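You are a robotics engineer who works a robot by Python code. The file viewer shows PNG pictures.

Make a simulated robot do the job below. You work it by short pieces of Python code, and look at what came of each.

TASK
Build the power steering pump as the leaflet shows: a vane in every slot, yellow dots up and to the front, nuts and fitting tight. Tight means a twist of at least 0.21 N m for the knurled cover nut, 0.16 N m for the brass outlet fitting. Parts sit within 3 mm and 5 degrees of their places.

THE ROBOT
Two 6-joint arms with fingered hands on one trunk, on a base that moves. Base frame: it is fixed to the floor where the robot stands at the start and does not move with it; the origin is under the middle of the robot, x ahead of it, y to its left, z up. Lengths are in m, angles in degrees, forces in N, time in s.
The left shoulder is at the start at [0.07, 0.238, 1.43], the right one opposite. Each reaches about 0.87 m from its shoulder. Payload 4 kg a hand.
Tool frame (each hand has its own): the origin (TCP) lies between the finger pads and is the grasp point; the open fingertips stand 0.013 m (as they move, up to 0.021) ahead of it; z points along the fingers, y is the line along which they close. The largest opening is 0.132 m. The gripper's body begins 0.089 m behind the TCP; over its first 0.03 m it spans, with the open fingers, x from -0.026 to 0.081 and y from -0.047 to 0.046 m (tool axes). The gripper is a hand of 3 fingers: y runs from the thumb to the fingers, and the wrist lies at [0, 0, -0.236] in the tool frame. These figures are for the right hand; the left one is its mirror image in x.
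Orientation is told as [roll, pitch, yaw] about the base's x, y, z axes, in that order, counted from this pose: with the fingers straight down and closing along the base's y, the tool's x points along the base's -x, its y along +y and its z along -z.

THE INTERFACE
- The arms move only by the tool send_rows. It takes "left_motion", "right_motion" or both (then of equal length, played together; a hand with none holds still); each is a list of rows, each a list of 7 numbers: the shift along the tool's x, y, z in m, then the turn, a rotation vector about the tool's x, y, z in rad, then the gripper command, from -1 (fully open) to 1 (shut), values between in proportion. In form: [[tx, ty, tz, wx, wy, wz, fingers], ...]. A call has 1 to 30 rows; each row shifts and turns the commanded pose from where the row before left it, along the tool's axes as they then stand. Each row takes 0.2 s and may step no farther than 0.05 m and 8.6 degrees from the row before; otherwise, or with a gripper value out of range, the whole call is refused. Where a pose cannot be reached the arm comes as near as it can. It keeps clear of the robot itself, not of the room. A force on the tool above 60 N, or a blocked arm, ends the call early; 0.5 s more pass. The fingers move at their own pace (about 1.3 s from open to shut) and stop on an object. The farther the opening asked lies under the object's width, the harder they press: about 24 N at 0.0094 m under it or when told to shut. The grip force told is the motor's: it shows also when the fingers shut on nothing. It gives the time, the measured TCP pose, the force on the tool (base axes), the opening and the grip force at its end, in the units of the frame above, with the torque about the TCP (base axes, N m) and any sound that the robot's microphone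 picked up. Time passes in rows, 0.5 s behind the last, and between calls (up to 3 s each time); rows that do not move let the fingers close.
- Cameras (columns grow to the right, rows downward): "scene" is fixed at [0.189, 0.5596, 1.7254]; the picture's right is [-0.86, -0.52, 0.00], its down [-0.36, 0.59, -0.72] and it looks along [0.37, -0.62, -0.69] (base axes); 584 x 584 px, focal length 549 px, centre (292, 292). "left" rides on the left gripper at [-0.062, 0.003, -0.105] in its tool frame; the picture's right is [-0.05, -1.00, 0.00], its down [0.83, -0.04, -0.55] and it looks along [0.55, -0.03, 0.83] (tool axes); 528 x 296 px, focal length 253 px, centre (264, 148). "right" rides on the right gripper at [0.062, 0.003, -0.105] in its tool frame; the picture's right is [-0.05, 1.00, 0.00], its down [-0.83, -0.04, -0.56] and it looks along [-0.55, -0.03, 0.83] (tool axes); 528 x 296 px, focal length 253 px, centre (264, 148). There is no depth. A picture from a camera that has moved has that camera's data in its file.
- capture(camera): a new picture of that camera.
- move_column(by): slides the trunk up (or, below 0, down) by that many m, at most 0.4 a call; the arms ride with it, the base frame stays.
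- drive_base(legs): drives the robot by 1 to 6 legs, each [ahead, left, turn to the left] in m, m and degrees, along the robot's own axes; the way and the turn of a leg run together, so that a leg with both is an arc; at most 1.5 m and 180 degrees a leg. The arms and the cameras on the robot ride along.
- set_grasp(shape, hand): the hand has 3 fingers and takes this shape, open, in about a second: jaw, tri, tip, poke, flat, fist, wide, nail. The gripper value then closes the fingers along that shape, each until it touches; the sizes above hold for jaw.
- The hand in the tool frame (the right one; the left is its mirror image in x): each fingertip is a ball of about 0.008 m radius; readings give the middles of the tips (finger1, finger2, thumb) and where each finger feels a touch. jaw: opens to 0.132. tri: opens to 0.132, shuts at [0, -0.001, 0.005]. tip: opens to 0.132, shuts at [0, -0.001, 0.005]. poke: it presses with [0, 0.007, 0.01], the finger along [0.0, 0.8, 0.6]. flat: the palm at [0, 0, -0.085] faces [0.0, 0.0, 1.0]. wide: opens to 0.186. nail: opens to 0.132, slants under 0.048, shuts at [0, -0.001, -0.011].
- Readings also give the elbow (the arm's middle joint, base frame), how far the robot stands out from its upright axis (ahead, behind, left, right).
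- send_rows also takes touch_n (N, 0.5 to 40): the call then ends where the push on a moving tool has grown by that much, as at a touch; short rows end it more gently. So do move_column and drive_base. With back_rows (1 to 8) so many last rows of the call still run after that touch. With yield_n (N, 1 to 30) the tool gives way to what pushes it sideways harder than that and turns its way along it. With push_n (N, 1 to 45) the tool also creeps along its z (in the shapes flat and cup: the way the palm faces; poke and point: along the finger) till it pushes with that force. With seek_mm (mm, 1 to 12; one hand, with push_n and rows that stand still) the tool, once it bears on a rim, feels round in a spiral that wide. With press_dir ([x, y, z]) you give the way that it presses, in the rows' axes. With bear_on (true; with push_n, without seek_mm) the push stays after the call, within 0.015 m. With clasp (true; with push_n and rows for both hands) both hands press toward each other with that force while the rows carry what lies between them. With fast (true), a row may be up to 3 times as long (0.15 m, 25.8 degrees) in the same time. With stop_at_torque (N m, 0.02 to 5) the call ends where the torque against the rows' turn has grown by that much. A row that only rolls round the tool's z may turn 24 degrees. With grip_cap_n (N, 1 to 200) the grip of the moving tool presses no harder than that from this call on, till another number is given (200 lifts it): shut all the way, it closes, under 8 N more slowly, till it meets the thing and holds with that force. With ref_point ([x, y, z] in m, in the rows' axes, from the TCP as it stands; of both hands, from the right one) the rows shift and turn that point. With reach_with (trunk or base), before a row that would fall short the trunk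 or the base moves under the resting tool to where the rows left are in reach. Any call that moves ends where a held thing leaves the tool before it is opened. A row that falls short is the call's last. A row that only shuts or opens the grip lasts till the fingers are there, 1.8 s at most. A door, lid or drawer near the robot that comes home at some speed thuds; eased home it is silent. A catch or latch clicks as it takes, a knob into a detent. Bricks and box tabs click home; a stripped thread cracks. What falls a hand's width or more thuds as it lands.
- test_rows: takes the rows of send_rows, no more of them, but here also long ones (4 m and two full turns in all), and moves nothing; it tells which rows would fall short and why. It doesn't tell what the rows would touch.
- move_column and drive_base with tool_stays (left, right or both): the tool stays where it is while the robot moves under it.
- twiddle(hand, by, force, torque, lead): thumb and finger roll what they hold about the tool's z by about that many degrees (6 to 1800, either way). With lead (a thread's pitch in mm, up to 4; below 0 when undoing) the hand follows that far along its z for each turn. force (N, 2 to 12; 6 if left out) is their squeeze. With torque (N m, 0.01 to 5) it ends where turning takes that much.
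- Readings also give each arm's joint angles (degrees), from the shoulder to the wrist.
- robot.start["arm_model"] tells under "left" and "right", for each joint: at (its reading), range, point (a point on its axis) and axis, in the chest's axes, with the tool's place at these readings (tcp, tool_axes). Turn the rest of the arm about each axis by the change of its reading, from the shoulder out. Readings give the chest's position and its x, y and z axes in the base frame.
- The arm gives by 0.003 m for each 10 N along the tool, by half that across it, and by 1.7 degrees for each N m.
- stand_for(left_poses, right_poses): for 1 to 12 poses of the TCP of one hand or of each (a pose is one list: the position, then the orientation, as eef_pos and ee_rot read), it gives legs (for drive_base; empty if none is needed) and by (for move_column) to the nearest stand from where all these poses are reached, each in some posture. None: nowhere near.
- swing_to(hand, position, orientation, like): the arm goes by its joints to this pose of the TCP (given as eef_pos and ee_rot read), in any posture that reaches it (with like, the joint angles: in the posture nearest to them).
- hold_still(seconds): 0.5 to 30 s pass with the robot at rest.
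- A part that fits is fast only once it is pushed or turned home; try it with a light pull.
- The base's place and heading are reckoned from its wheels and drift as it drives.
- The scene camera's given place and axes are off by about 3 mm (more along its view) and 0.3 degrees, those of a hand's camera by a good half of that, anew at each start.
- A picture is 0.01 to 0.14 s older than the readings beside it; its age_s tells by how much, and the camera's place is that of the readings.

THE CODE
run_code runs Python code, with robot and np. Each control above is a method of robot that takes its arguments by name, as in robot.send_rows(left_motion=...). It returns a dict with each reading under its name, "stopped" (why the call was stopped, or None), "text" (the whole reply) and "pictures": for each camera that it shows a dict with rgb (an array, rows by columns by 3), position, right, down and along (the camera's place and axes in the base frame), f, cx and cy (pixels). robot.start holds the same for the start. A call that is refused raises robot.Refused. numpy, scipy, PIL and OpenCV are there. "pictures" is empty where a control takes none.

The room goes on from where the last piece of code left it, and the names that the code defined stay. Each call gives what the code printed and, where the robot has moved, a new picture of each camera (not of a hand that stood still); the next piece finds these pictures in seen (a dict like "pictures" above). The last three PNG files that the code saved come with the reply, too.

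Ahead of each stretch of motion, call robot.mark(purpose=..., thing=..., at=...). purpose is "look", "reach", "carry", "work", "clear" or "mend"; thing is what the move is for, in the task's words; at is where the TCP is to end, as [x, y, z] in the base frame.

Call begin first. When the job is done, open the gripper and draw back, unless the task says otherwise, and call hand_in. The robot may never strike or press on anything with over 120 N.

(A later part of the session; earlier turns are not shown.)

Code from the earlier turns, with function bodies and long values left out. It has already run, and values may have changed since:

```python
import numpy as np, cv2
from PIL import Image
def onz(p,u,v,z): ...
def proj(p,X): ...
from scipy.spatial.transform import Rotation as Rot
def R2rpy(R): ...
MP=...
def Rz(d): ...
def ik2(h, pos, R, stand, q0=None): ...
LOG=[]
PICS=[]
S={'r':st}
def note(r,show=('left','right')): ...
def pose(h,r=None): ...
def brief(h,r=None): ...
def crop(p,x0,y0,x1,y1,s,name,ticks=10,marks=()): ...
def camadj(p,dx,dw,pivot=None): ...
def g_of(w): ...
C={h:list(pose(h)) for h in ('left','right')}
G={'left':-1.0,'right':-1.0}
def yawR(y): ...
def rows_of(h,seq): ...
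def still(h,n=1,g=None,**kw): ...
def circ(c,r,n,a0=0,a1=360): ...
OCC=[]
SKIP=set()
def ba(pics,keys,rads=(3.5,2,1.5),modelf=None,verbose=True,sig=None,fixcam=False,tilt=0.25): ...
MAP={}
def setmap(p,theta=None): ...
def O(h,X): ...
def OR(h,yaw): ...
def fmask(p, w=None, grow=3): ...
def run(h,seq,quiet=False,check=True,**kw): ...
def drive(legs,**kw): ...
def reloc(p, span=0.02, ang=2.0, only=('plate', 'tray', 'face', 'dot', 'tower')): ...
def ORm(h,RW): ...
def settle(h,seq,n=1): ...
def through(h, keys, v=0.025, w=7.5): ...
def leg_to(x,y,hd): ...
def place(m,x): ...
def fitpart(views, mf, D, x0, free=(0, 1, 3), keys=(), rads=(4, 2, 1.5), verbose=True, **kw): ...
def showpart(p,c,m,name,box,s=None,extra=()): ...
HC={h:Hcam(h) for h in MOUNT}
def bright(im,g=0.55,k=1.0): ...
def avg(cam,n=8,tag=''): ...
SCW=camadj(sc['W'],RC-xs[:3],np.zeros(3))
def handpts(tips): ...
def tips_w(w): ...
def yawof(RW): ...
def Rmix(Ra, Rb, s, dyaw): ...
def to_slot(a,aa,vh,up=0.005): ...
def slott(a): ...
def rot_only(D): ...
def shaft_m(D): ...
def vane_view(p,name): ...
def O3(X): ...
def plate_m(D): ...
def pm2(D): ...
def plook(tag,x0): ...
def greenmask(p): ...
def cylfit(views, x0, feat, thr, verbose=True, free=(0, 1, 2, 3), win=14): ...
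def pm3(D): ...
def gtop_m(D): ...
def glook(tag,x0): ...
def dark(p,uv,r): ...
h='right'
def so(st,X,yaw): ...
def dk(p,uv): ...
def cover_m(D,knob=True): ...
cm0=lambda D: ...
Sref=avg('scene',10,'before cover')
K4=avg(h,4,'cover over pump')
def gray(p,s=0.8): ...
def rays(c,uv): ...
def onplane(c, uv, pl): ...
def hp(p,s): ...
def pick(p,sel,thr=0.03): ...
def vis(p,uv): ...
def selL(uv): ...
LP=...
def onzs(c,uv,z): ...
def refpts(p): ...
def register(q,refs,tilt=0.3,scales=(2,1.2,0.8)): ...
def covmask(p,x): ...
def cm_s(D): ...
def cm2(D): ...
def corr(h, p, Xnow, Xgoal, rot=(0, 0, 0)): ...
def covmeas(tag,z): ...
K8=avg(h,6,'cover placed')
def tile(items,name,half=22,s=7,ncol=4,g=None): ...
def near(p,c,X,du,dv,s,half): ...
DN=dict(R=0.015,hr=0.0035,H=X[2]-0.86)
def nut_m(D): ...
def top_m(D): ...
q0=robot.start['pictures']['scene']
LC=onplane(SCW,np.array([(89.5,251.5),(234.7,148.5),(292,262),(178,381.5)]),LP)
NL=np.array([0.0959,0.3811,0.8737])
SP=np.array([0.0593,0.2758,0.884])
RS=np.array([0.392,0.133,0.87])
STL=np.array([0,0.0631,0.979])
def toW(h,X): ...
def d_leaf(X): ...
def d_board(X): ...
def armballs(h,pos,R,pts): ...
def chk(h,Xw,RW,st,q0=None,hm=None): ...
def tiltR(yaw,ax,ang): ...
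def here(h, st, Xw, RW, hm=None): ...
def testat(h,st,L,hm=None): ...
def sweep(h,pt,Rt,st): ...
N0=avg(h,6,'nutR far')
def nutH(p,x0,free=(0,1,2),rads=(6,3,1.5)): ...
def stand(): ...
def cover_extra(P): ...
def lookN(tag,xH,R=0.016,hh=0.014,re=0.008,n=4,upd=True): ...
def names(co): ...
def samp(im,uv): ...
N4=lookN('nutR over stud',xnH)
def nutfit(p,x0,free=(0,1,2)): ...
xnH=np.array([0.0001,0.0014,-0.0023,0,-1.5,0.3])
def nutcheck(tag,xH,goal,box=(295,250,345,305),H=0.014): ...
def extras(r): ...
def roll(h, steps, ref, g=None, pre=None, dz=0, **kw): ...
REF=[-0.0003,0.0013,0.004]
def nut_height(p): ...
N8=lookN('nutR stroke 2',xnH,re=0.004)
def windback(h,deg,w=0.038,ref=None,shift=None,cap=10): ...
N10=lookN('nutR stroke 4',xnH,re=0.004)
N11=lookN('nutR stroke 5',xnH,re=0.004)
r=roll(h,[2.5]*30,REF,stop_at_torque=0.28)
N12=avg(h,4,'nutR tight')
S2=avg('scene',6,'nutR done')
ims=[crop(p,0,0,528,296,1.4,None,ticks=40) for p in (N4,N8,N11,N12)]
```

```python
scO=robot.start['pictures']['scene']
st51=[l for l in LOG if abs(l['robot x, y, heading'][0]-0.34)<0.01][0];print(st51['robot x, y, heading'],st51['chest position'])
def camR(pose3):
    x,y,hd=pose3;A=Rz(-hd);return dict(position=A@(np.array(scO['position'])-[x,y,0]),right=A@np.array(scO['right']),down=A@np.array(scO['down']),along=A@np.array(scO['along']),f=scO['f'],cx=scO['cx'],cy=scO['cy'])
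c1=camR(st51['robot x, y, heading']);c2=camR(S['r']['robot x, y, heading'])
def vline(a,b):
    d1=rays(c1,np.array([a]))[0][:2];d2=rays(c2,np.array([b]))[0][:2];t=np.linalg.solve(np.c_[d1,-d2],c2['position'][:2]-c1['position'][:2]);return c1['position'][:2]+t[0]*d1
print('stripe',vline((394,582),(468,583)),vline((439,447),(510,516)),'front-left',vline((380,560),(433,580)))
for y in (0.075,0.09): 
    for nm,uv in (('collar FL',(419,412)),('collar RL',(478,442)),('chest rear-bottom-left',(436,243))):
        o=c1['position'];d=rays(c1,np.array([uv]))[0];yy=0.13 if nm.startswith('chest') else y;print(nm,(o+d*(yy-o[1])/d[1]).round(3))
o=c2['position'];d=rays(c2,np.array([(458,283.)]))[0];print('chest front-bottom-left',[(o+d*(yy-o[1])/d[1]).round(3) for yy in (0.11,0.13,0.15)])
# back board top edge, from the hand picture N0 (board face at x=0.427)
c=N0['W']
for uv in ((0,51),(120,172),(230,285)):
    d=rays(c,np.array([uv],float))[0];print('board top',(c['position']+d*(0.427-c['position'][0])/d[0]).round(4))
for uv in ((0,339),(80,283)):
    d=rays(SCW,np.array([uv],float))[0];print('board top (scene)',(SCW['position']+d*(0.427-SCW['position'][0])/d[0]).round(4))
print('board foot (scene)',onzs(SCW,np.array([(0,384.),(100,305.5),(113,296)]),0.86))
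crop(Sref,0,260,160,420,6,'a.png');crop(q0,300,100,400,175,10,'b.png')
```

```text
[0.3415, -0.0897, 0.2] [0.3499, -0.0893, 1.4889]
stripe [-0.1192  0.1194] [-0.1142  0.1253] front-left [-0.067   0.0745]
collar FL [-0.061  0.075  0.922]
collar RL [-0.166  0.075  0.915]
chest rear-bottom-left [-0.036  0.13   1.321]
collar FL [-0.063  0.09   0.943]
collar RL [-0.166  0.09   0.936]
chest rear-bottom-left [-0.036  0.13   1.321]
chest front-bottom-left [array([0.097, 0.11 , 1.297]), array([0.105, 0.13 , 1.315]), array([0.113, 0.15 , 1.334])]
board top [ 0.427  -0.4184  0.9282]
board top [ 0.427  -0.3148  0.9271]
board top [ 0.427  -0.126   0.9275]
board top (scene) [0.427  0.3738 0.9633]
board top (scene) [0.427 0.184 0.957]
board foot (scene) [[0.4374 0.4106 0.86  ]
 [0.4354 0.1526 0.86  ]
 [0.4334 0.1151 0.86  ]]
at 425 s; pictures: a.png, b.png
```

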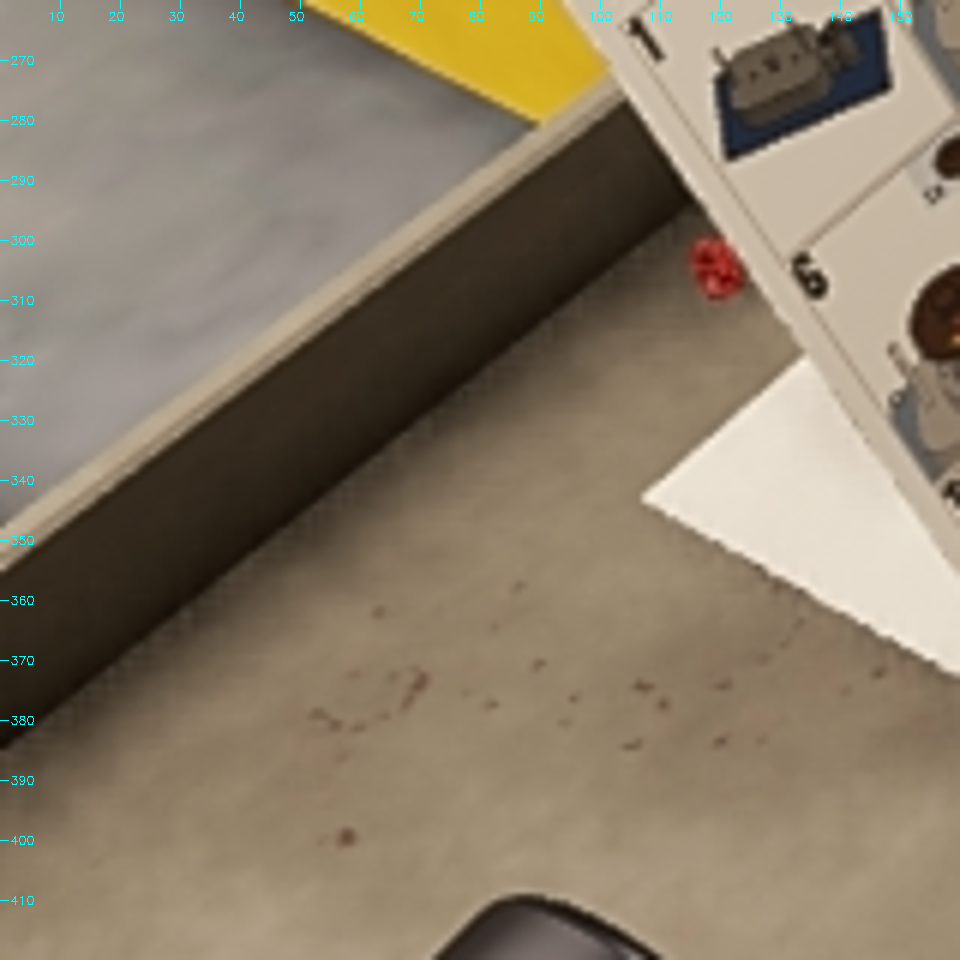

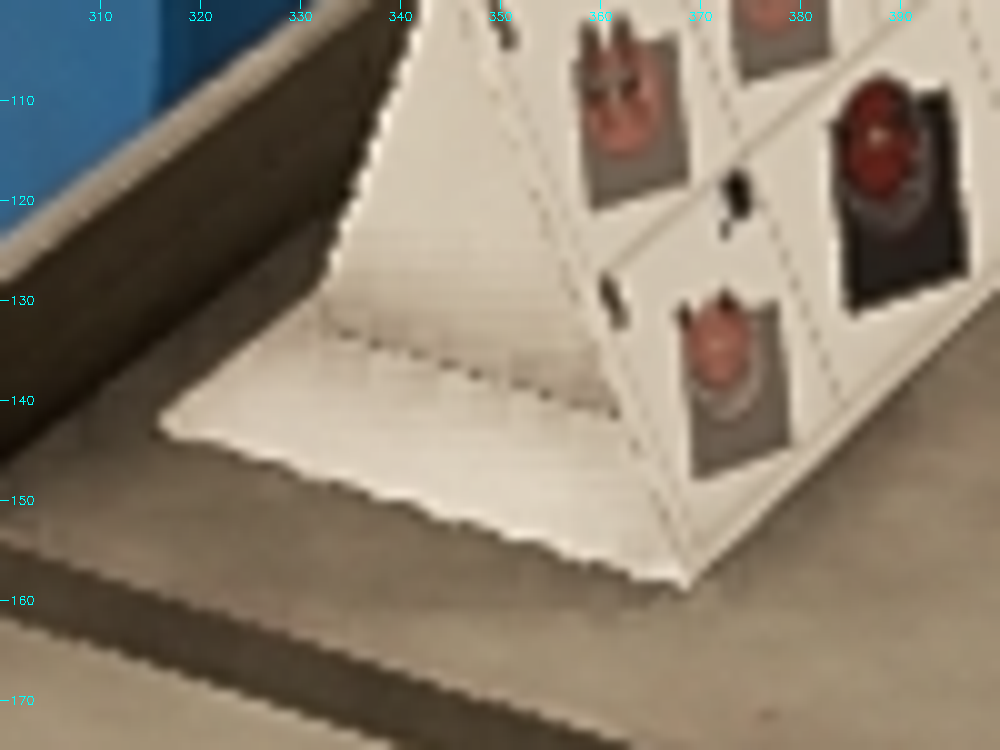

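```python
for uv in ((0,355),(104,277)):
    d=rays(SCW,np.array([uv],float))[0];print('board top (scene)',(SCW['position']+d*(0.433-SCW['position'][0])/d[0]).round(4))
def d_board(X): return np.hypot(np.maximum(np.abs(X[:,0]-0.44)-0.01,0),np.maximum(X[:,2]-0.925,0))
def d_gus(X):
    out=[]
    for y in (-0.1126,0.137):
        n=np.array([1,0.28])/np.hypot(1,0.28);e=np.maximum((X[:,[0,2]]-[0.326,0.863])@n,0);e=np.maximum(e,(X[:,2]-1.09));fr=np.maximum(-(X[:,0]-0.146-0.511*(X[:,2]-0.86))*0.89,0)
        out.append(np.hypot(np.maximum(e,fr),np.maximum(np.abs(X[:,1]-y)-0.003,0)))
    return np.min(out,0)
def armballs(h,pos,R,pts,w=0.03):
    el,wr=pts[3],pts[5];out=[]
    for s in np.linspace(0,1,16): out.append(np.r_[el+(wr-el)*s,0.05 if s<0.4 else 0.04])
    out.append(np.r_[wr,0.057]);out.append(np.r_[el,0.07])
    for s in np.linspace(0,1,8): out.append(np.r_[pts[1]+(el-pts[1])*s,0.06])
    for z in np.linspace(-0.2,-0.11,5): out.append(np.r_[pos+R@[0,0,z],0.044])
    sx=1 if h=='right' else -1
    out.append(np.r_[pos+R@[sx*0.066,0,-0.118],0.026]);out.append(np.r_[pos+R@[sx*0.05,0,-0.16],0.025])
    hp_=handpts(tips_w(w))[::2];out=np.r_[np.array(out),np.c_[pos+hp_[:,:3]@R.T,hp_[:,3]]]
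    return out
def chk2(h,Xw,RW,st,q0=None,hm='right',w=0.03):
    pos=O(hm,Xw);R=ORm(hm,RW);q,e,mg,pts=ik2(h,pos,R,st,q0);B=armballs(h,pos,R,pts,w);X=toW(hm,B[:,:3])
    return q,e,min(mg[:5].min(),q[1]+10),(d_leaf(X)-B[:,3]).min()*1000,(d_board(X)-B[:,3]).min()*1000,(d_gus(X)-B[:,3]).min()*1000
def lean(yaw,tx,ty):
    # wrist leans toward +x by tx and toward +y by ty (deg)
    return Rot.from_rotvec(np.radians([-ty,tx,0])).as_matrix()@yawR(yaw)
def colclear(st):
    c=Rz(st[2])@np.array([[-0.055,0.12,0],[-0.055,-0.12,0]]).T+np.array([[st[0]],[st[1]],[0]]);return (-0.178-toW('right',c.T)[:,0].max())*1000
res=[];Xs=np.array([0.392,0.133,0.877])
for hd in (0,-10,-20,-30,-40):
  for bx in (0.30,0.33,0.36,0.39):
    for by in np.arange(-0.25,0.26,0.05):
      if colclear((bx,by,hd))<30: continue
      for cz in (1.36,1.42,1.484):
        for tx,ty in ((0,0),(0,10),(6,10),(0,20),(6,20)):
            st=(bx,by,hd,cz);q,e,mg,dl,db,dg=chk2('left',Xs,lean(0,tx,ty),st)
            if e<1 and mg>2 and q[3]>15: res.append((round(dl),(tx,ty),np.round(st,2),q.round(0),round(db),round(dg),round(colclear(st))))
for t in ((0,0),(0,10),(6,10),(0,20),(6,20)):
    for r in sorted([r for r in res if r[1]==t],key=lambda r:-r[0])[:4]: print(*r)
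```

```text
board top (scene) [0.433  0.3856 0.9254]
board top (scene) [0.433  0.1223 0.9239]
-5 (0, 0) [  0.33  -0.05 -20.     1.48] [ 46.   3.   0.  17.   3. -63. 105.] 13 37 86
-6 (0, 0) [  0.36  -0.1  -10.     1.48] [ 45.  -2.   0.  18.  -2. -63. 101.] 13 36 77
-9 (0, 0) [  0.33   0.05 -30.     1.48] [ 41.   4.   0.  26.   3. -67. 114.] 13 40 66
-9 (0, 0) [  0.36   0.1  -30.     1.48] [ 40.  -1.   0.  29.  -1. -68. 119.] 13 41 37
-2 (0, 10) [  0.36   0.15 -30.     1.48] [ 45.  -2.   0.  17.   9. -58. 115.] 13 47 39
-3 (0, 10) [  0.33  -0.25 -40.     1.36] [-33.  78.   0.  78.  97. -52. 108.] 13 47 34
-7 (0, 10) [ 0.39 -0.2   0.    1.48] [ 46.   1.   0.  15.  12. -63.  82.] 13 41 58
-9 (0, 10) [  0.33   0.25 -40.     1.42] [ 52.   2.   0.  18.  10. -64. 123.] 13 47 49
6 (6, 10) [  0.36   0.1  -30.     1.48] [ 44.   3.   0.  20.  15. -66. 109.] 7 47 37
5 (6, 10) [  0.3    0.05 -40.     1.48] [ 41.  19.   0.  19.  29. -66. 102.] 7 47 73
-1 (6, 10) [  0.3   -0.2  -40.     1.48] [ 20.  41.   0.  29.  54. -70.  84.] 7 44 66
-2 (6, 10) [  0.33  -0.25 -40.     1.48] [  6.  46.   0.  40.  64. -69.  86.] 7 44 34
11 (0, 20) [  0.33   0.25 -40.     1.36] [ 37.   6.   0.  53.  21. -80. 123.] 13 46 49
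9 (0, 20) [  0.33   0.15 -40.     1.36] [ 24.  17.   0.  72.  32. -85. 123.] 13 46 46
9 (0, 20) [  0.33   0.2  -40.     1.36] [ 30.  11.   0.  64.  26. -83. 123.] 13 46 48
8 (0, 20) [  0.36   0.25 -30.     1.36] [ 42.  -7.   0.  45.  12. -77. 121.] 13 46 42
18 (6, 20) [  0.33   0.25 -40.     1.36] [ 43.   7.   0.  43.  25. -81. 121.] 7 46 49
17 (6, 20) [  0.36   0.25 -30.     1.36] [ 50.  -6.   0.  31.  17. -76. 119.] 7 46 42
16 (6, 20) [  0.33   0.2  -40.     1.36] [ 35.  12.   0.  55.  30. -86. 121.] 7 46 48
15 (6, 20) [  0.33   0.15 -40.     1.36] [ 29.  17.   0.  64.  35. -88. 121.] 7 46 46
at 425 s; pictures: none, as the robot has not moved
```

```python
LEGS=np.array([[0.42,-0.653],[0.465,0.47]])
def legclear(st):
    q=np.abs((np.c_[LEGS-st[:2],[0,0]]@Rz(st[2]))[:,:2])-[0.27-0.07,0.27-0.07];return (np.linalg.norm(np.maximum(q,0),axis=1).min()-0.07-0.035)*1000
import time;t0=time.time();res=[]
for hd in (-20,-35,-50,-65,-80):
  for bx in (0.24,0.27,0.30,0.33,0.36):
    cc=colclear((bx,0,hd))
    if cc<25 or cc>95: continue
    for by in np.arange(-0.35,0.21,0.07):
      if legclear((bx,by,hd))<30: continue
      for cz in (1.20,1.28,1.36,1.44):
        st=(bx,by,hd,cz)
        for tx,ty in ((0,0),(0,12)):
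          for q0 in ([0,60,0,70,70,-70,100],[-50,115,0,70,110,-60,100]):
            q,e,mg,dl,db,dg=chk2('left',Xs,lean(0,tx,ty),st,q0)
            if e<1 and mg>3 and q[3]>15: res.append((round(dl),(tx,ty),np.round(st,2),q.round(0),round(db),round(dg),round(colclear(st)),round(legclear(st))))
print(time.time()-t0)
for t in ((0,0),(0,12)):
  for fl in (0,1):
    for r in sorted([r for r in res if r[1]==t and (r[3][1]>90)==fl],key=lambda r:-r[0])[:6]: print(*r)
    print()
```

```text
13.701823711395264
34 (0, 0) [  0.27   0.   -80.     1.44] [-61.  76.   0.  67. 116. -32. 122.] 13 49 26 136
34 (0, 0) [  0.27   0.   -80.     1.44] [-61.  76.   0.  67. 116. -32. 122.] 13 49 26 136
27 (0, 0) [  0.27   0.07 -80.     1.44] [-43.  70.   0.  67.  93. -44. 136.] 13 49 29 66
26 (0, 0) [  0.27   0.07 -80.     1.44] [-43.  70.   0.  67.  93. -44. 136.] 13 49 29 66
21 (0, 0) [  0.24  -0.07 -80.     1.44] [-57.  69.   0.  53. 124. -38. 103.] 13 49 54 210
21 (0, 0) [  0.24  -0.07 -80.     1.44] [-57.  69.   0.  53. 124. -38. 103.] 13 49 54 210

37 (0, 0) [  0.3    0.07 -50.     1.28] [-62. 140.   0.  86. 145. -31. 133.] 13 49 52 79
36 (0, 0) [  0.3    0.   -50.     1.28] [-54. 125.   0.  91. 123. -35. 140.] 13 49 50 130
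35 (0, 0) [  0.33  -0.14 -35.     1.28] [-57. 131.   0.  93. 128. -32. 127.] 13 49 49 133
35 (0, 0) [  0.3   -0.14 -50.     1.36] [-60. 105.   0.  84. 114. -32. 127.] 13 49 46 168
30 (0, 0) [  0.27   0.   -50.     1.28] [-59. 128.   0.  83. 136. -36. 129.] 13 49 80 149
29 (0, 0) [  0.3   -0.14 -35.     1.28] [-61. 135.   0.  85. 141. -33. 117.] 13 49 79 140

27 (0, 12) [  0.27   0.07 -80.     1.44] [-52.  72.   0.  66. 123. -31. 112.] 13 47 29 66
27 (0, 12) [  0.27   0.07 -80.     1.44] [-52.  72.   0.  66. 123. -31. 112.] 13 47 29 66
20 (0, 12) [  0.3    0.07 -50.     1.2 ] [ 13.  57.   0.  95.  65. -96. 144.] 13 47 52 79
20 (0, 12) [  0.3    0.14 -50.     1.2 ] [  26.   39.    0.   89.   47. -107.  141.] 13 47 54 34
19 (0, 12) [  0.24   0.   -65.     1.36] [-53.  90.   0.  71. 130. -36. 110.] 13 47 80 136
19 (0, 12) [  0.24   0.   -65.     1.36] [-53.  90.   0.  71. 130. -36. 110.] 13 47 80 136

35 (0, 12) [  0.3    0.07 -50.     1.28] [-58. 131.   0.  89. 151. -25. 120.] 13 47 52 79
34 (0, 12) [  0.33  -0.07 -35.     1.28] [-59. 136.   0.  92. 159. -24. 104.] 13 47 51 202
28 (0, 12) [  0.3    0.   -50.     1.28] [-47. 111.   0.  92. 122. -33. 131.] 13 47 50 130
26 (0, 12) [  0.33  -0.14 -35.     1.28] [-53. 121.   0.  92. 139. -30. 109.] 13 47 49 133
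26 (0, 12) [  0.3    0.14 -50.     1.2 ] [-51. 141.   0.  89. 157. -32. 125.] 13 47 54 34
24 (0, 12) [  0.27   0.   -50.     1.28] [-54. 118.   0.  84. 141. -32. 116.] 13 47 80 149
at 425 s; pictures: none, as the robot has not moved
```

```python
def leafview(p,c,y0,y1,s0,s1,res=0.00015):
    ys=np.arange(y1,y0,-res);ss=np.arange(s1,s0,-res);Y,Sg=np.meshgrid(ys,ss);Z=0.86+Sg/np.hypot(1,LP[2]);X=LP[0]+LP[1]*Y+LP[2]*(Z-0.86)
    uv=proj(c,np.stack([X,Y,Z],-1)).astype(np.float32);return cv2.remap(np.uint8(p['rgb']),uv[...,0]-.5,uv[...,1]-.5,cv2.INTER_CUBIC)
a=leafview(K4,K4['W'],-0.2,-0.10,0.09,0.20);b=leafview(K8,K8['W'],-0.2,-0.10,0.09,0.20)
Image.fromarray(np.hstack([a,b])).save('a.png')
best=[]
for i,p in enumerate(PICS):
    if p['cam']!='scene' and 'W' in p:
        for nm,(y,s) in dict(p10=(-0.15,0.14),p11=(0.175,0.05),p12=(0.09,0.05)).items():
            z=0.86+s/1.123;X=np.array([LP[0]+LP[2]*(z-0.86),y,z]);c=p['W'];uv=proj(c,X);d=np.linalg.norm(X-c['position'])
            if (X-c['position'])@c['along']>0.05 and 25<uv[0]<503 and 25<uv[1]<271:
                if 'mask' not in p: fmask(p)
                if p['mask'][int(uv[1]),int(uv[0])]==0: best.append((nm,round(float(d),3),i))
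for nm in ('p10','p11','p12'): print(sorted([b for b in best if b[0]==nm])[:8])
```

```text
[('p10', 0.374, 41), ('p10', 0.375, 47)]
[('p11', 0.329, 124), ('p11', 0.335, 141), ('p11', 0.374, 224), ('p11', 0.38, 222)]
[('p12', 0.245, 132), ('p12', 0.25, 130), ('p12', 0.25, 131), ('p12', 0.251, 128), ('p12', 0.253, 129), ('p12', 0.253, 158), ('p12', 0.254, 159), ('p12', 0.254, 160)]
at 425 s; pictures: a.png
```

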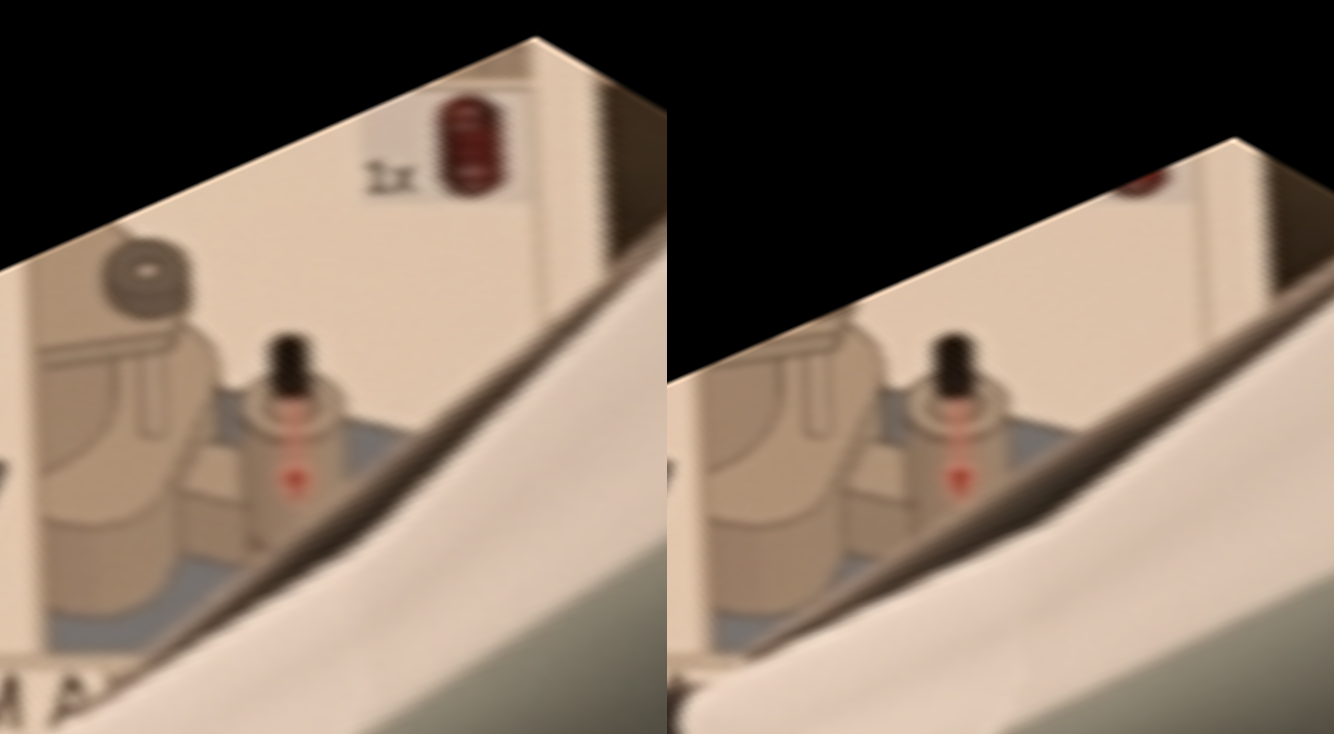

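```python
Xs=np.array([0.393,0.132,0.877])
pathS=[Xs,Xs+[0,0,0.035],np.array([0.385,0.19,0.935]),np.array([0.37,0.25,0.945])]
def evalS(st,path=pathS,yaw=0,q0=[-50,125,0,85,125,-35,120]):
    o=[];q=q0
    for X in path:
        q,e,mg,dl,db,dg=chk2('left',X,yawR(yaw),st,q)
        if e>1 or q[1]<92: return None
        o.append(np.r_[mg,dl,db,dg,q])
    return np.array(o)
t0=time.time();res=[]
for hd in (-10,-20,-30,-40,-50):
  for bx in (0.30,0.33,0.36,0.39):
    cc=colclear((bx,0,hd))
    if cc<35 or cc>100: continue
    for by in np.arange(-0.32,0.13,0.04):
      if legclear((bx,by,hd))<40: continue
      for cz in (1.16,1.20,1.24,1.28,1.32,1.36):
        st=(bx,by,hd,cz);o=evalS(st)
        if o is not None and o[:,0].min()>3: res.append((min(o[:,1].min(),o[:,0].min()*4),np.round(st,2),o[:,0].round(0),o[:,1].round(0),o[0,4:].round(0),o[-1,4:].round(0),round(cc)))
print(time.time()-t0,len(res))
for r in sorted(res,key=lambda r:-r[0])[:16]: print(round(r[0]),*r[1:])
```

```text
10.379327535629272 9
22 [  0.3   -0.16 -30.     1.24] [ 6.  8. 21. 39.] [22. 41. 44. 37.] [-58. 141.   0.  84. 146. -37. 112.] [-27. 108.   0.  89. 109. -63. 118.] 94
20 [  0.3   -0.2  -30.     1.24] [11. 15. 28. 37.] [20. 39. 41. 33.] [-55. 134.   0.  84. 140. -39. 111.] [-13.  93.   0.  86.  93. -78. 115.] 94
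19 [  0.36  -0.24 -20.     1.2 ] [ 5.  6. 19. 35.] [21. 39. 42. 37.] [-49. 142.   0.  93. 140. -39. 112.] [-23. 112.   0.  93. 110. -66. 112.] 57
17 [  0.3   -0.16 -30.     1.2 ] [ 8.  9. 22. 41.] [17. 36. 40. 37.] [-51. 139.   0.  86. 142. -42. 115.] [-19. 106.   0.  90. 106. -72. 119.] 94
16 [  0.33  -0.12 -30.     1.16] [ 4.  5. 19. 35.] [19. 37. 39. 37.] [-43. 143.   0.  95. 139. -43. 123.] [ -8. 104.   0. 100. 102. -80. 128.] 64
14 [  0.36  -0.24 -20.     1.16] [ 6.  6. 19. 35.] [14. 33. 36. 35.] [-42. 141.   0.  95. 138. -44. 113.] [-16. 112.   0.  93. 111. -73. 112.] 57
12 [  0.36  -0.24 -20.     1.24] [ 3.  5. 17. 33.] [27. 45. 44. 37.] [-56. 144.   0.  91. 143. -34. 109.] [-31. 114.   0.  93. 112. -59. 111.] 57
12 [  0.33  -0.12 -30.     1.2 ] [ 3.  4. 19. 42.] [25. 43. 44. 37.] [-49. 144.   0.  94. 141. -38. 122.] [-15. 104.   0. 100. 101. -73. 129.] 64
9 [  0.3   -0.16 -30.     1.16] [ 9. 10. 22. 37.] [ 9. 29. 33. 35.] [-44. 138.   0.  88. 139. -47. 116.] [-12. 106.   0.  90. 106. -78. 119.] 94
at 425 s; pictures: none, as the robot has not moved
```

```python
res=[]
pathL=[NL+[0,0,0.002],NL+[0,0,0.09],np.array([0.05,0.22,0.99]),STL+[0,0,0.03],STL]
for hd in (0,-5,-10,-15,-20):
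  for bx in (0.14,0.17,0.20,0.23,0.26):
    for by in np.arange(-0.36,-0.10,0.03):
        st=(bx,by,hd,1.484);o=[]
        for X in pathL:
            q,e,mg,dl,db,dg=chk2('left',X,yawR(hd+20),st);o.append((e,mg,dl,q[3],q[5],q[1]))
            if e>1 or mg<2: break
        else:
            o=np.array(o);res.append((min(o[:,1].min(),(o[:,3].min()-25)/2,(-o[:,4].max()-45)/2),st,o[:,1].round(0),o[:,3].round(0),o[:,4].round(0),o[:,5].round(0),round(legclear(st))))
res.sort(key=lambda r:-r[0])
for r in res[:10]: print(round(r[0],1),np.round(r[1],3),*r[2:])
print(S['r']['left_joint angles'],S['r']['left_ee_rot'],G)
```

```text
9.8 [  0.2    -0.27  -15.      1.484] [45. 46. 38. 12. 16.] [ 47.  69. 106. 125. 120.] [ -65.  -69.  -72. -103.  -99.] [46. 61. 63. 26. 22.] 54
9.7 [  0.26   -0.3   -10.      1.484] [51. 48. 32. 13. 18.] [ 53.  73. 110. 131. 126.] [ -64.  -67.  -64. -101.  -97.] [47. 63. 70. 27. 23.] 16
9.4 [  0.23   -0.3   -10.      1.484] [42. 42. 39. 12. 16.] [ 44.  67. 105. 126. 122.] [ -66.  -73.  -75. -103.  -99.] [44. 57. 60. 25. 22.] 19
9.2 [  0.26   -0.27  -10.      1.484] [50. 48. 31.  9. 15.] [ 61.  80. 113. 131. 126.] [ -65.  -67.  -74. -106. -100.] [46. 62. 60. 14. 12.] 46
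9.1 [  0.17   -0.24  -20.      1.484] [46. 49. 38. 12. 16.] [ 48.  70. 105. 123. 118.] [ -63.  -65.  -69. -103.  -99.] [48. 64. 65. 27. 24.] 99
8.5 [  0.23   -0.24  -15.      1.484] [51. 42. 31.  8. 14.] [ 62.  81. 113. 129. 124.] [ -64.  -63.  -72. -107. -101.] [48. 66. 62. 14. 12.] 70
8.3 [ 0.26  -0.3   -5.     1.484] [47. 39. 32.  8. 14.] [ 50.  71. 108. 128. 123.] [ -68.  -76.  -83. -107. -101.] [41. 53. 52. 14. 13.] 33
8.1 [  0.23   -0.27  -15.      1.484] [52. 42. 29. 14. 18.] [ 55.  75. 110. 129. 124.] [ -63.  -62.  -61. -101.  -97.] [49. 67. 73. 26. 22.] 41
7.7 [  0.17   -0.21  -20.      1.484] [50. 48. 37.  8. 13.] [ 55.  75. 107. 122. 118.] [ -65.  -67.  -77. -107. -102.] [47. 63. 57. 17. 15.] 123
7.7 [  0.23   -0.27  -10.      1.484] [48. 42. 34.  8. 13.] [ 53.  73. 108. 126. 122.] [ -67.  -73.  -81. -107. -102.] [43. 56. 53. 14. 12.] 49
[-9.4, 0.6, 0.0, 123.2, 0.7, -113.8, 0.6] [-0.2, 0.0, -59.3] {'left': np.float64(0.31818181818181823), 'right': 1.0}
at 425 s; pictures: none, as the robot has not moved
```

```python
def run2(seqs,**kw):
    n=max(len(s) for s in seqs.values());seqs={k:s+[s[-1]]*(n-len(s)) for k,s in seqs.items()};assert n<=30
    rows={k+'_motion':rows_of(k,s) for k,s in seqs.items()};t=robot.test_rows(**rows)['text']
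    if not t.startswith('every row'): raise RuntimeError(t)
    r=note(robot.send_rows(**rows,**kw))
    for k,s in seqs.items():
        G[k]=s[-1][2];C[k]=[s[-1][0],s[-1][1]] if not r['stopped'] else list(pose(k));brief(k);print('    q',r[k+'_joint angles'])
    print(extras(r));return r
stV=(0.18,-0.235,-17,1.484)
MAP['left']=MAP['right']
for y in (40,50,60): print(y,chk2('left',STL,yawR(y),stV)[0].round(0),chk2('left',NL,yawR(y-20),stV)[0].round(0))
Xh=NL*[1,1,0]+[-0.01,0,0.965];pt,Rt=here('left',stV,Xh,yawR(25),hm='right');print(pt,R2rpy(Rt))
sweep('left',pt,Rt,stV)
pR=C['right'][0]+[0,0,0.05];sweep('right',pR,C['right'][1],stV)
p0=C['left'][0].copy();R0=C['left'][1].copy();dy=(yawof(Rt)-yawof(R0))%360;print(dy)
keys=[(p0+(pt-p0)*s,Rmix(R0,Rt,s,dy)) for s in (0.33,0.66,1)]
seqL=[(a,b,g_of(0.05)) for a,b,c in through('left',keys,v=0.04,w=8.4)]
p0,R0=C['right'];seqR=[(p0,R0,g_of(0.040))]*2+[(p0+[0,0,dz],R0,g_of(0.044)) for dz in (0.005,0.018,0.034,0.046,0.05)]
print(len(seqL),robot.test_rows(left_motion=rows_of('left',seqL))['text'],robot.test_rows(right_motion=rows_of('right',seqR))['text'])
```

```text
40 [ -15.   16.    0.  118.   16. -102.  153.] [  2.  45.   0.  50.  51. -65.  95.]
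50 [ -15.   16.    0.  118.   16. -102.  163.] [  2.  45.   0.  50.  51. -65. 105.]
60 [ -15.   16.    0.  118.   16. -102.  173.] [  2.  45.   0.  50.  51. -65. 115.]
[0.2023 0.6233 0.9652] [ 0.      0.     70.8854]
[[  0.237  -0.078  30.6    -0.397   0.727   0.965   0.691]
 [  0.237  -0.095  25.84   -0.338   0.712   0.965   0.638]
 [  0.236  -0.112  21.08   -0.28    0.692   0.965   0.584]
 [  0.234  -0.129  16.32   -0.224   0.667   0.965   0.53 ]
 [  0.23   -0.146  11.56   -0.17    0.638   0.965   0.476]
 [  0.225  -0.163   6.8    -0.119   0.605   0.965   0.42 ]
 [  0.218  -0.178   2.04   -0.071   0.567   0.965   0.363]
 [  0.211  -0.194  -2.72   -0.026   0.526   0.965   0.305]
 [  0.202  -0.208  -7.48    0.015   0.481   0.965   0.247]
 [  0.191  -0.222 -12.24    0.053   0.432   0.965   0.189]
 [  0.18   -0.235 -17.      0.086   0.381   0.965   0.131]]
[[  0.237  -0.078  30.6     0.     -0.058   1.029   0.167]
 [  0.237  -0.095  25.84   -0.007  -0.103   1.029   0.175]
 [  0.236  -0.112  21.08   -0.018  -0.147   1.029   0.186]
 [  0.234  -0.129  16.32   -0.033  -0.191   1.029   0.201]
 [  0.23   -0.146  11.56   -0.051  -0.233   1.029   0.223]
 [  0.225  -0.163   6.8    -0.072  -0.273   1.029   0.247]
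 [  0.218  -0.178   2.04   -0.097  -0.312   1.029   0.277]
 [  0.211  -0.194  -2.72   -0.125  -0.348   1.029   0.313]
 [  0.202  -0.208  -7.48   -0.156  -0.382   1.029   0.353]
 [  0.191  -0.222 -12.24   -0.189  -0.413   1.029   0.396]
 [  0.18   -0.235 -17.     -0.226  -0.441   1.029   0.44 ]]
130.18536981160523
17 every row is in reach
left fingertips at the last pose, as now bent (base frame): [[0.177, 0.646, 0.957], [0.169, 0.624, 0.958], [0.232, 0.615, 0.96]] every row is in reach
right fingertips at the last pose, as now bent (base frame): [[0.595, -0.174, 1.025], [0.581, -0.194, 1.025], [0.561, -0.161, 1.026]]
at 425 s; pictures: scene
```

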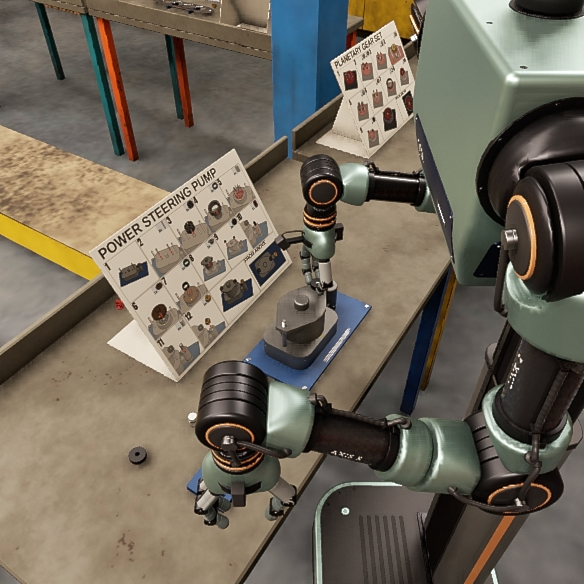

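```python
pL=avg('left',4,'rack');print(onzs(pL,np.array([(270,288),(380,218),(528,118.)]),0.0).round(2),onzs(pL,np.array([(0,168),(48,150.)]),0.0).round(2))
print('table corner/edge',onzs(pL,np.array([(294,0),(225,100),(0,95),(70,122.)]),0.86).round(3))
crop(pL,0,0,528,296,2,'a.png',ticks=40)
```

```text
[[-0.8   2.04  0.  ]
 [-0.91  0.92  0.  ]
 [-0.97 -0.    0.  ]] [[1.2  1.81 0.  ]
 [0.99 1.53 0.  ]]
table corner/edge [[0.42  0.25  0.86 ]
 [0.425 0.372 0.86 ]
 [0.639 0.507 0.86 ]
 [0.567 0.5   0.86 ]]
at 425 s; pictures: a.png
```

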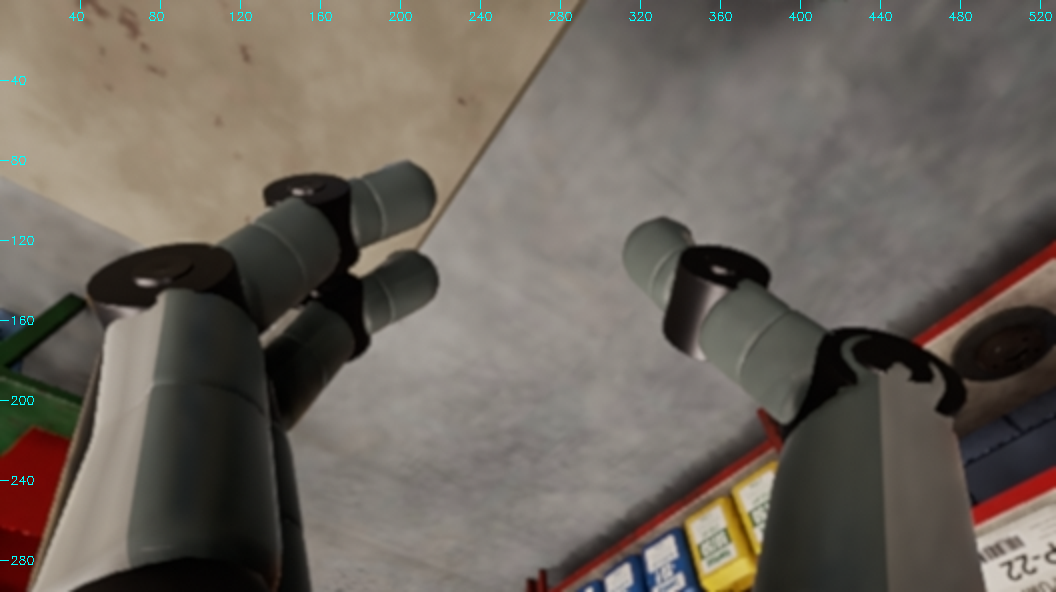

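```python
robot.mark(purpose='clear',thing='knurled cover nut',at=list(map(float,pR)))
run2({'left':seqL,'right':seqR})
h='left'
robot.mark(purpose='reach',thing='second knurled cover nut',at=list(map(float,O('right',NL+[0,0,0.002]))))
drive([leg_to(*stV[:3])])
OCC.append(('nutR',0,-0.0607,0.0155,0.963,0.979))
M0=avg(h,6,'nutL far');fmask(M0)
crop(M0,0,0,528,296,2.8,'a.png',ticks=20,marks=[proj(M0['W'],circ(NL,0.015,24,0,359)[0]),proj(M0['W'],circ(SP,0.0075,24,0,359)[0]),proj(M0['W'],circ(RS,0.007,24,0,359)[0]),proj(M0['W'],np.linspace(LC[3],LC[3]+(LC[0]-LC[3])*0.5,10))])
S3=avg('scene',8,'V');crop(S3,255,255,355,365,9,'b.png')
```

```text
t 429.8 left [0.2034 0.6231 0.9637] [0.0, -0.1, 71.1] F [-1.0, 0.0, 0.0] T [-0.01, 0.02, 0.01] w 0.0495 g 0.0 stop: None
    q [-16.9, 62.9, 0.0, 74.3, 68.1, -66.4, 115.5]
t 429.8 right [ 0.5744 -0.1723  1.0312] [-0.2, -0.2, -131.7] F [-0.5, 0.1, 0.5] T [-0.01, 0.01, -0.01] w 0.0446 g 0.0 stop: None
    q [-30.5, 8.1, 0.0, 139.1, 7.6, -108.4, 78.7]
["left joints allow a turn about the tool's z of: [280.0, -50.0]", "right joints allow a turn about the tool's z of: [90.0, -250.0]"]
base [0.1826, -0.2367, -18.0] chest [0.1822, -0.2377, 1.4856] stop None
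t 432.2 left [0.6834 0.2575 0.9661] [0.0, -0.2, 22.6] F [-0.1, 0.5, -0.5] T [0.02, 0.0, 0.02] w 0.0495 g 0.1 stop: None
t 432.2 right [ 0.3323 -0.5501  1.0296] [-0.1, -0.1, 179.8] F [0.0, -0.4, 0.1] T [0.03, 0.0, -0.01] w 0.0446 g 0.0 stop: None
at 432 s; pictures: scene, right, left, a.png, b.png
```

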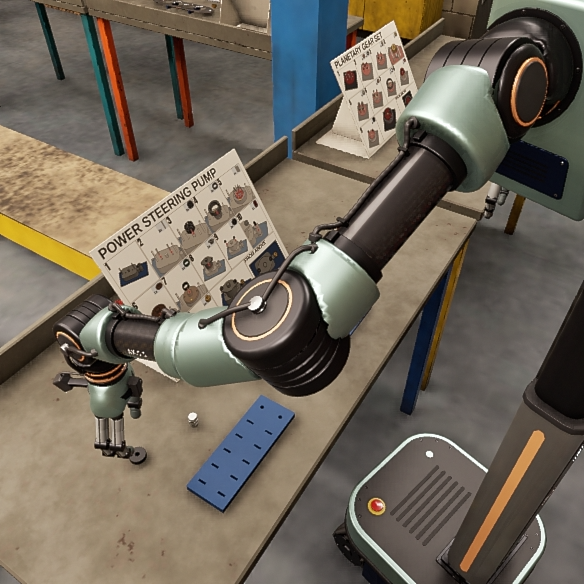

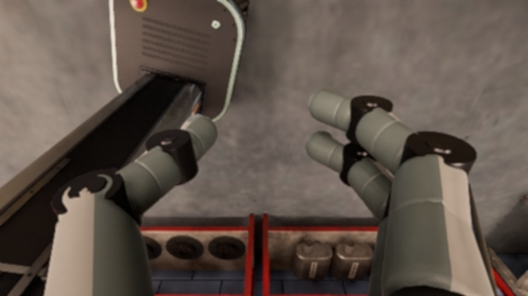

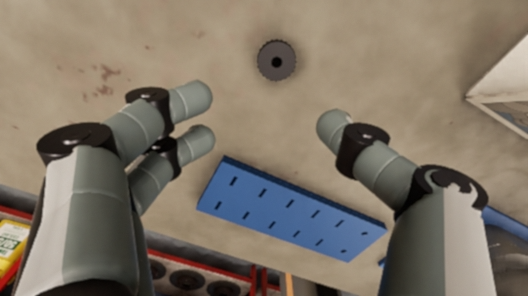

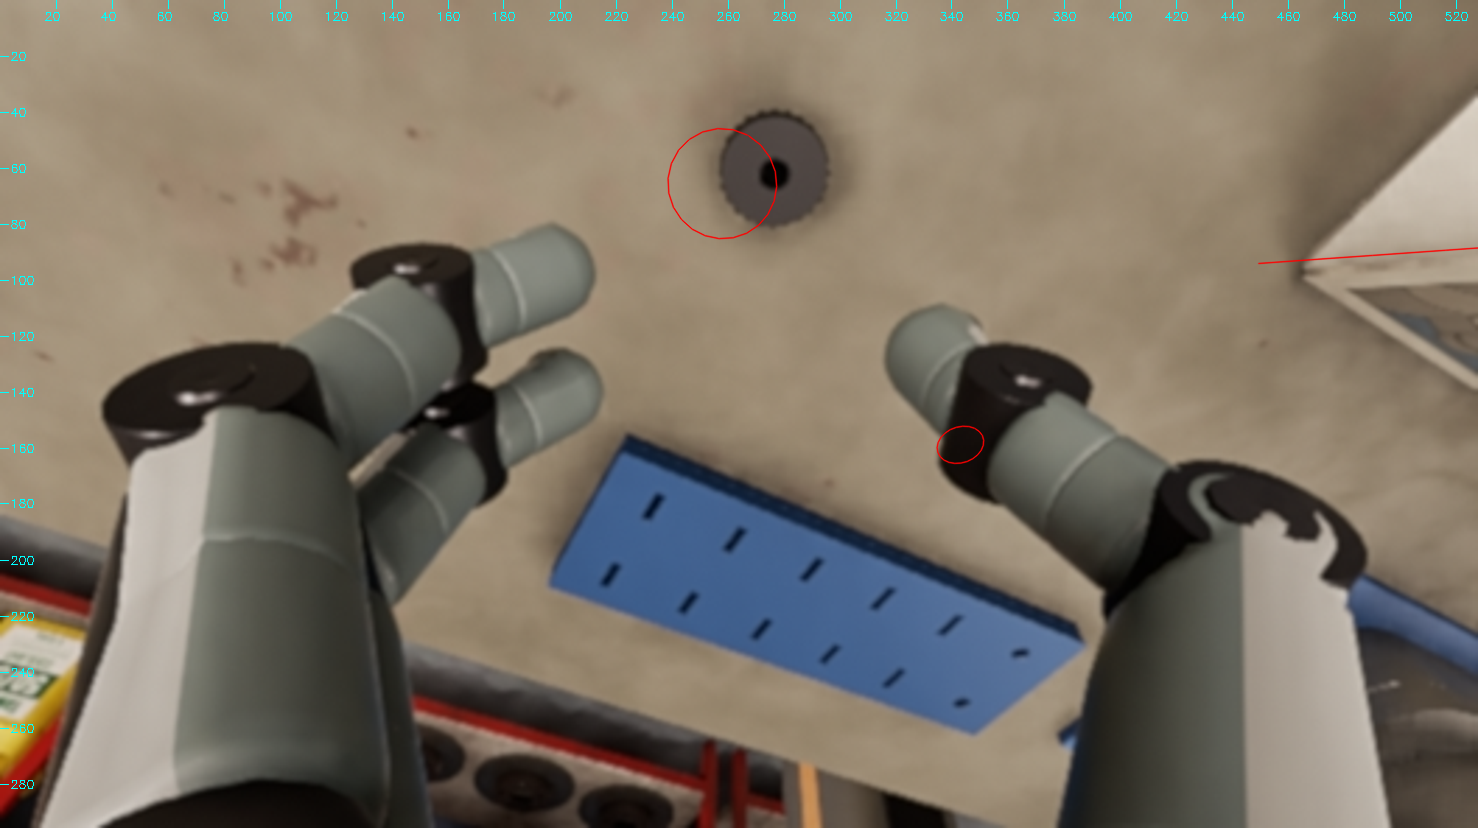

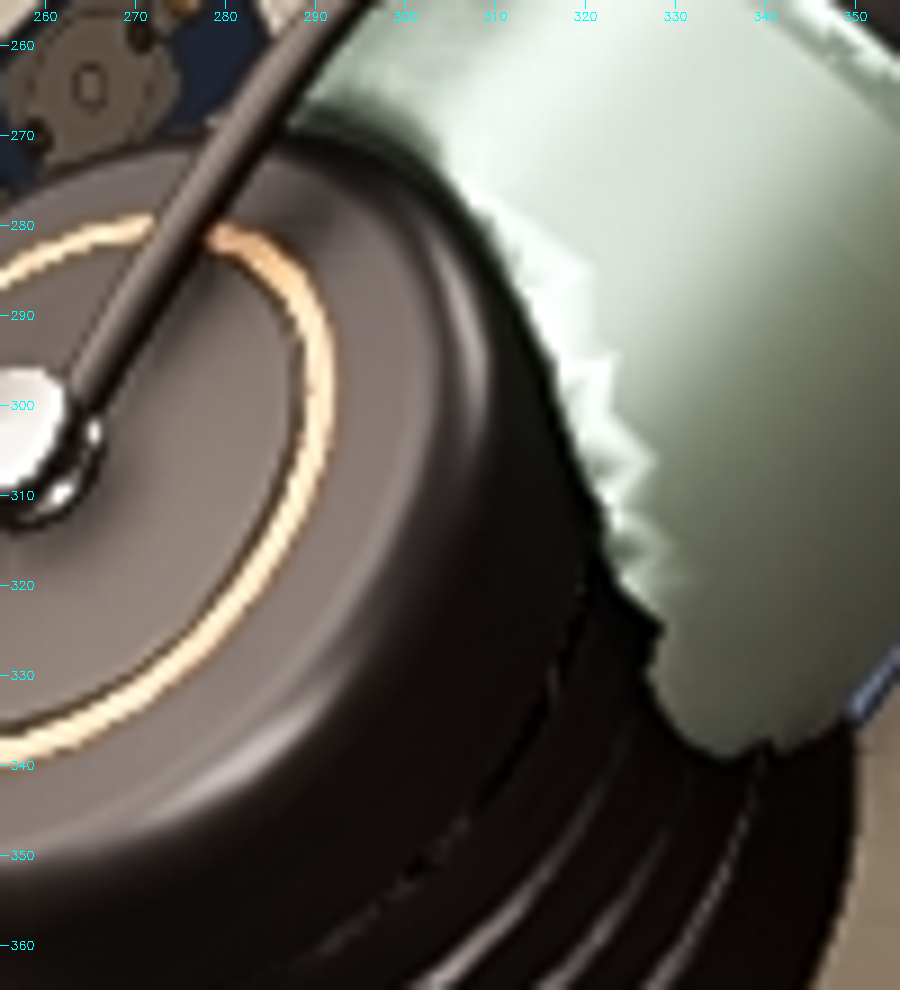

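```python
X=onz(M0['W'],*dark(M0,(276.5,62),5),0.8737);d=X-NL;d[2]=0;print(d)
M0['W']=camadj(M0['W'],-d,np.zeros(3));M0['skip']=set(SKIP);reloc(M0,0.006,only=('plate','tray'));ba([M0],[]);setmap(M0)
xn=fitpart([(M0,M0['W'])],nut_m,DN,[*NL,0],free=(0,1),rads=(3,1.5),thr=0.02)
yawn=25.0
aim=xn[:3]-Rz(yawn)@np.array([0,0.0013,0]);aim[2]=0.86
seq=through(h,[(O(h,aim+[0,0.002,0.065]),OR(h,yawn)),(O(h,aim+[0,0,0.034]),OR(h,yawn))],v=0.025)
run(h,settle(h,seq))
M1=avg(h,4,'nutL hover');fmask(M1)
uv=dark(M1,proj(HC[h],[0,0.0012,-0.0203]),10);X=onz(HC[h],*dark(M1,uv,10),-0.0203);print(X)
x1=nutH(M1,[*X,0],rads=(3,2,1.5))
showpart(M1,HC[h],place(nut_m(DN),x1),'a.png',(170,50,370,220))
```

```text
[ 0.0094 -0.0114  0.    ]
reloc [4.5124 0.001  0.     1.    ]
nutL far n 66 med px 0.06 pos [ 137.85  413.92 1071.09] d [-0.9  0.1 -0.6] rot [0.07 0.16 0.11] sd [0.45 0.82 0.84]
tool in W [ 85.66 386.17 965.2 ] [ 0.13 -0.08 25.42] map -2.82 [ 578.84 -123.99    0.9 ]
part [ 96.44 381.04 873.7 ] [0. 0. 0.] n 54 med px 0.29 sd [0.05 0.05] {}
t 433.4 left [0.693  0.2515 0.8927] [-0.2, 0.2, 22.0] F [-0.1, 0.1, -0.3] T [0.01, -0.01, -0.03] w 0.0495 g 0.1 stop: None
   meas-cmd mm [-1.4  0.9 -2.2] deg [-0.26  0.11 -0.18] q [-2.4, 48.1, 0.0, 57.5, 54.3, -66.9, 104.2]
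[-0.0018  0.     -0.0203]
part [ -2.01  -0.06 -20.76] [0. 0. 0.] n 52 med px 0.21 sd [0.12 0.04 0.26] {}
at 433 s; pictures: scene, left, a.png
```

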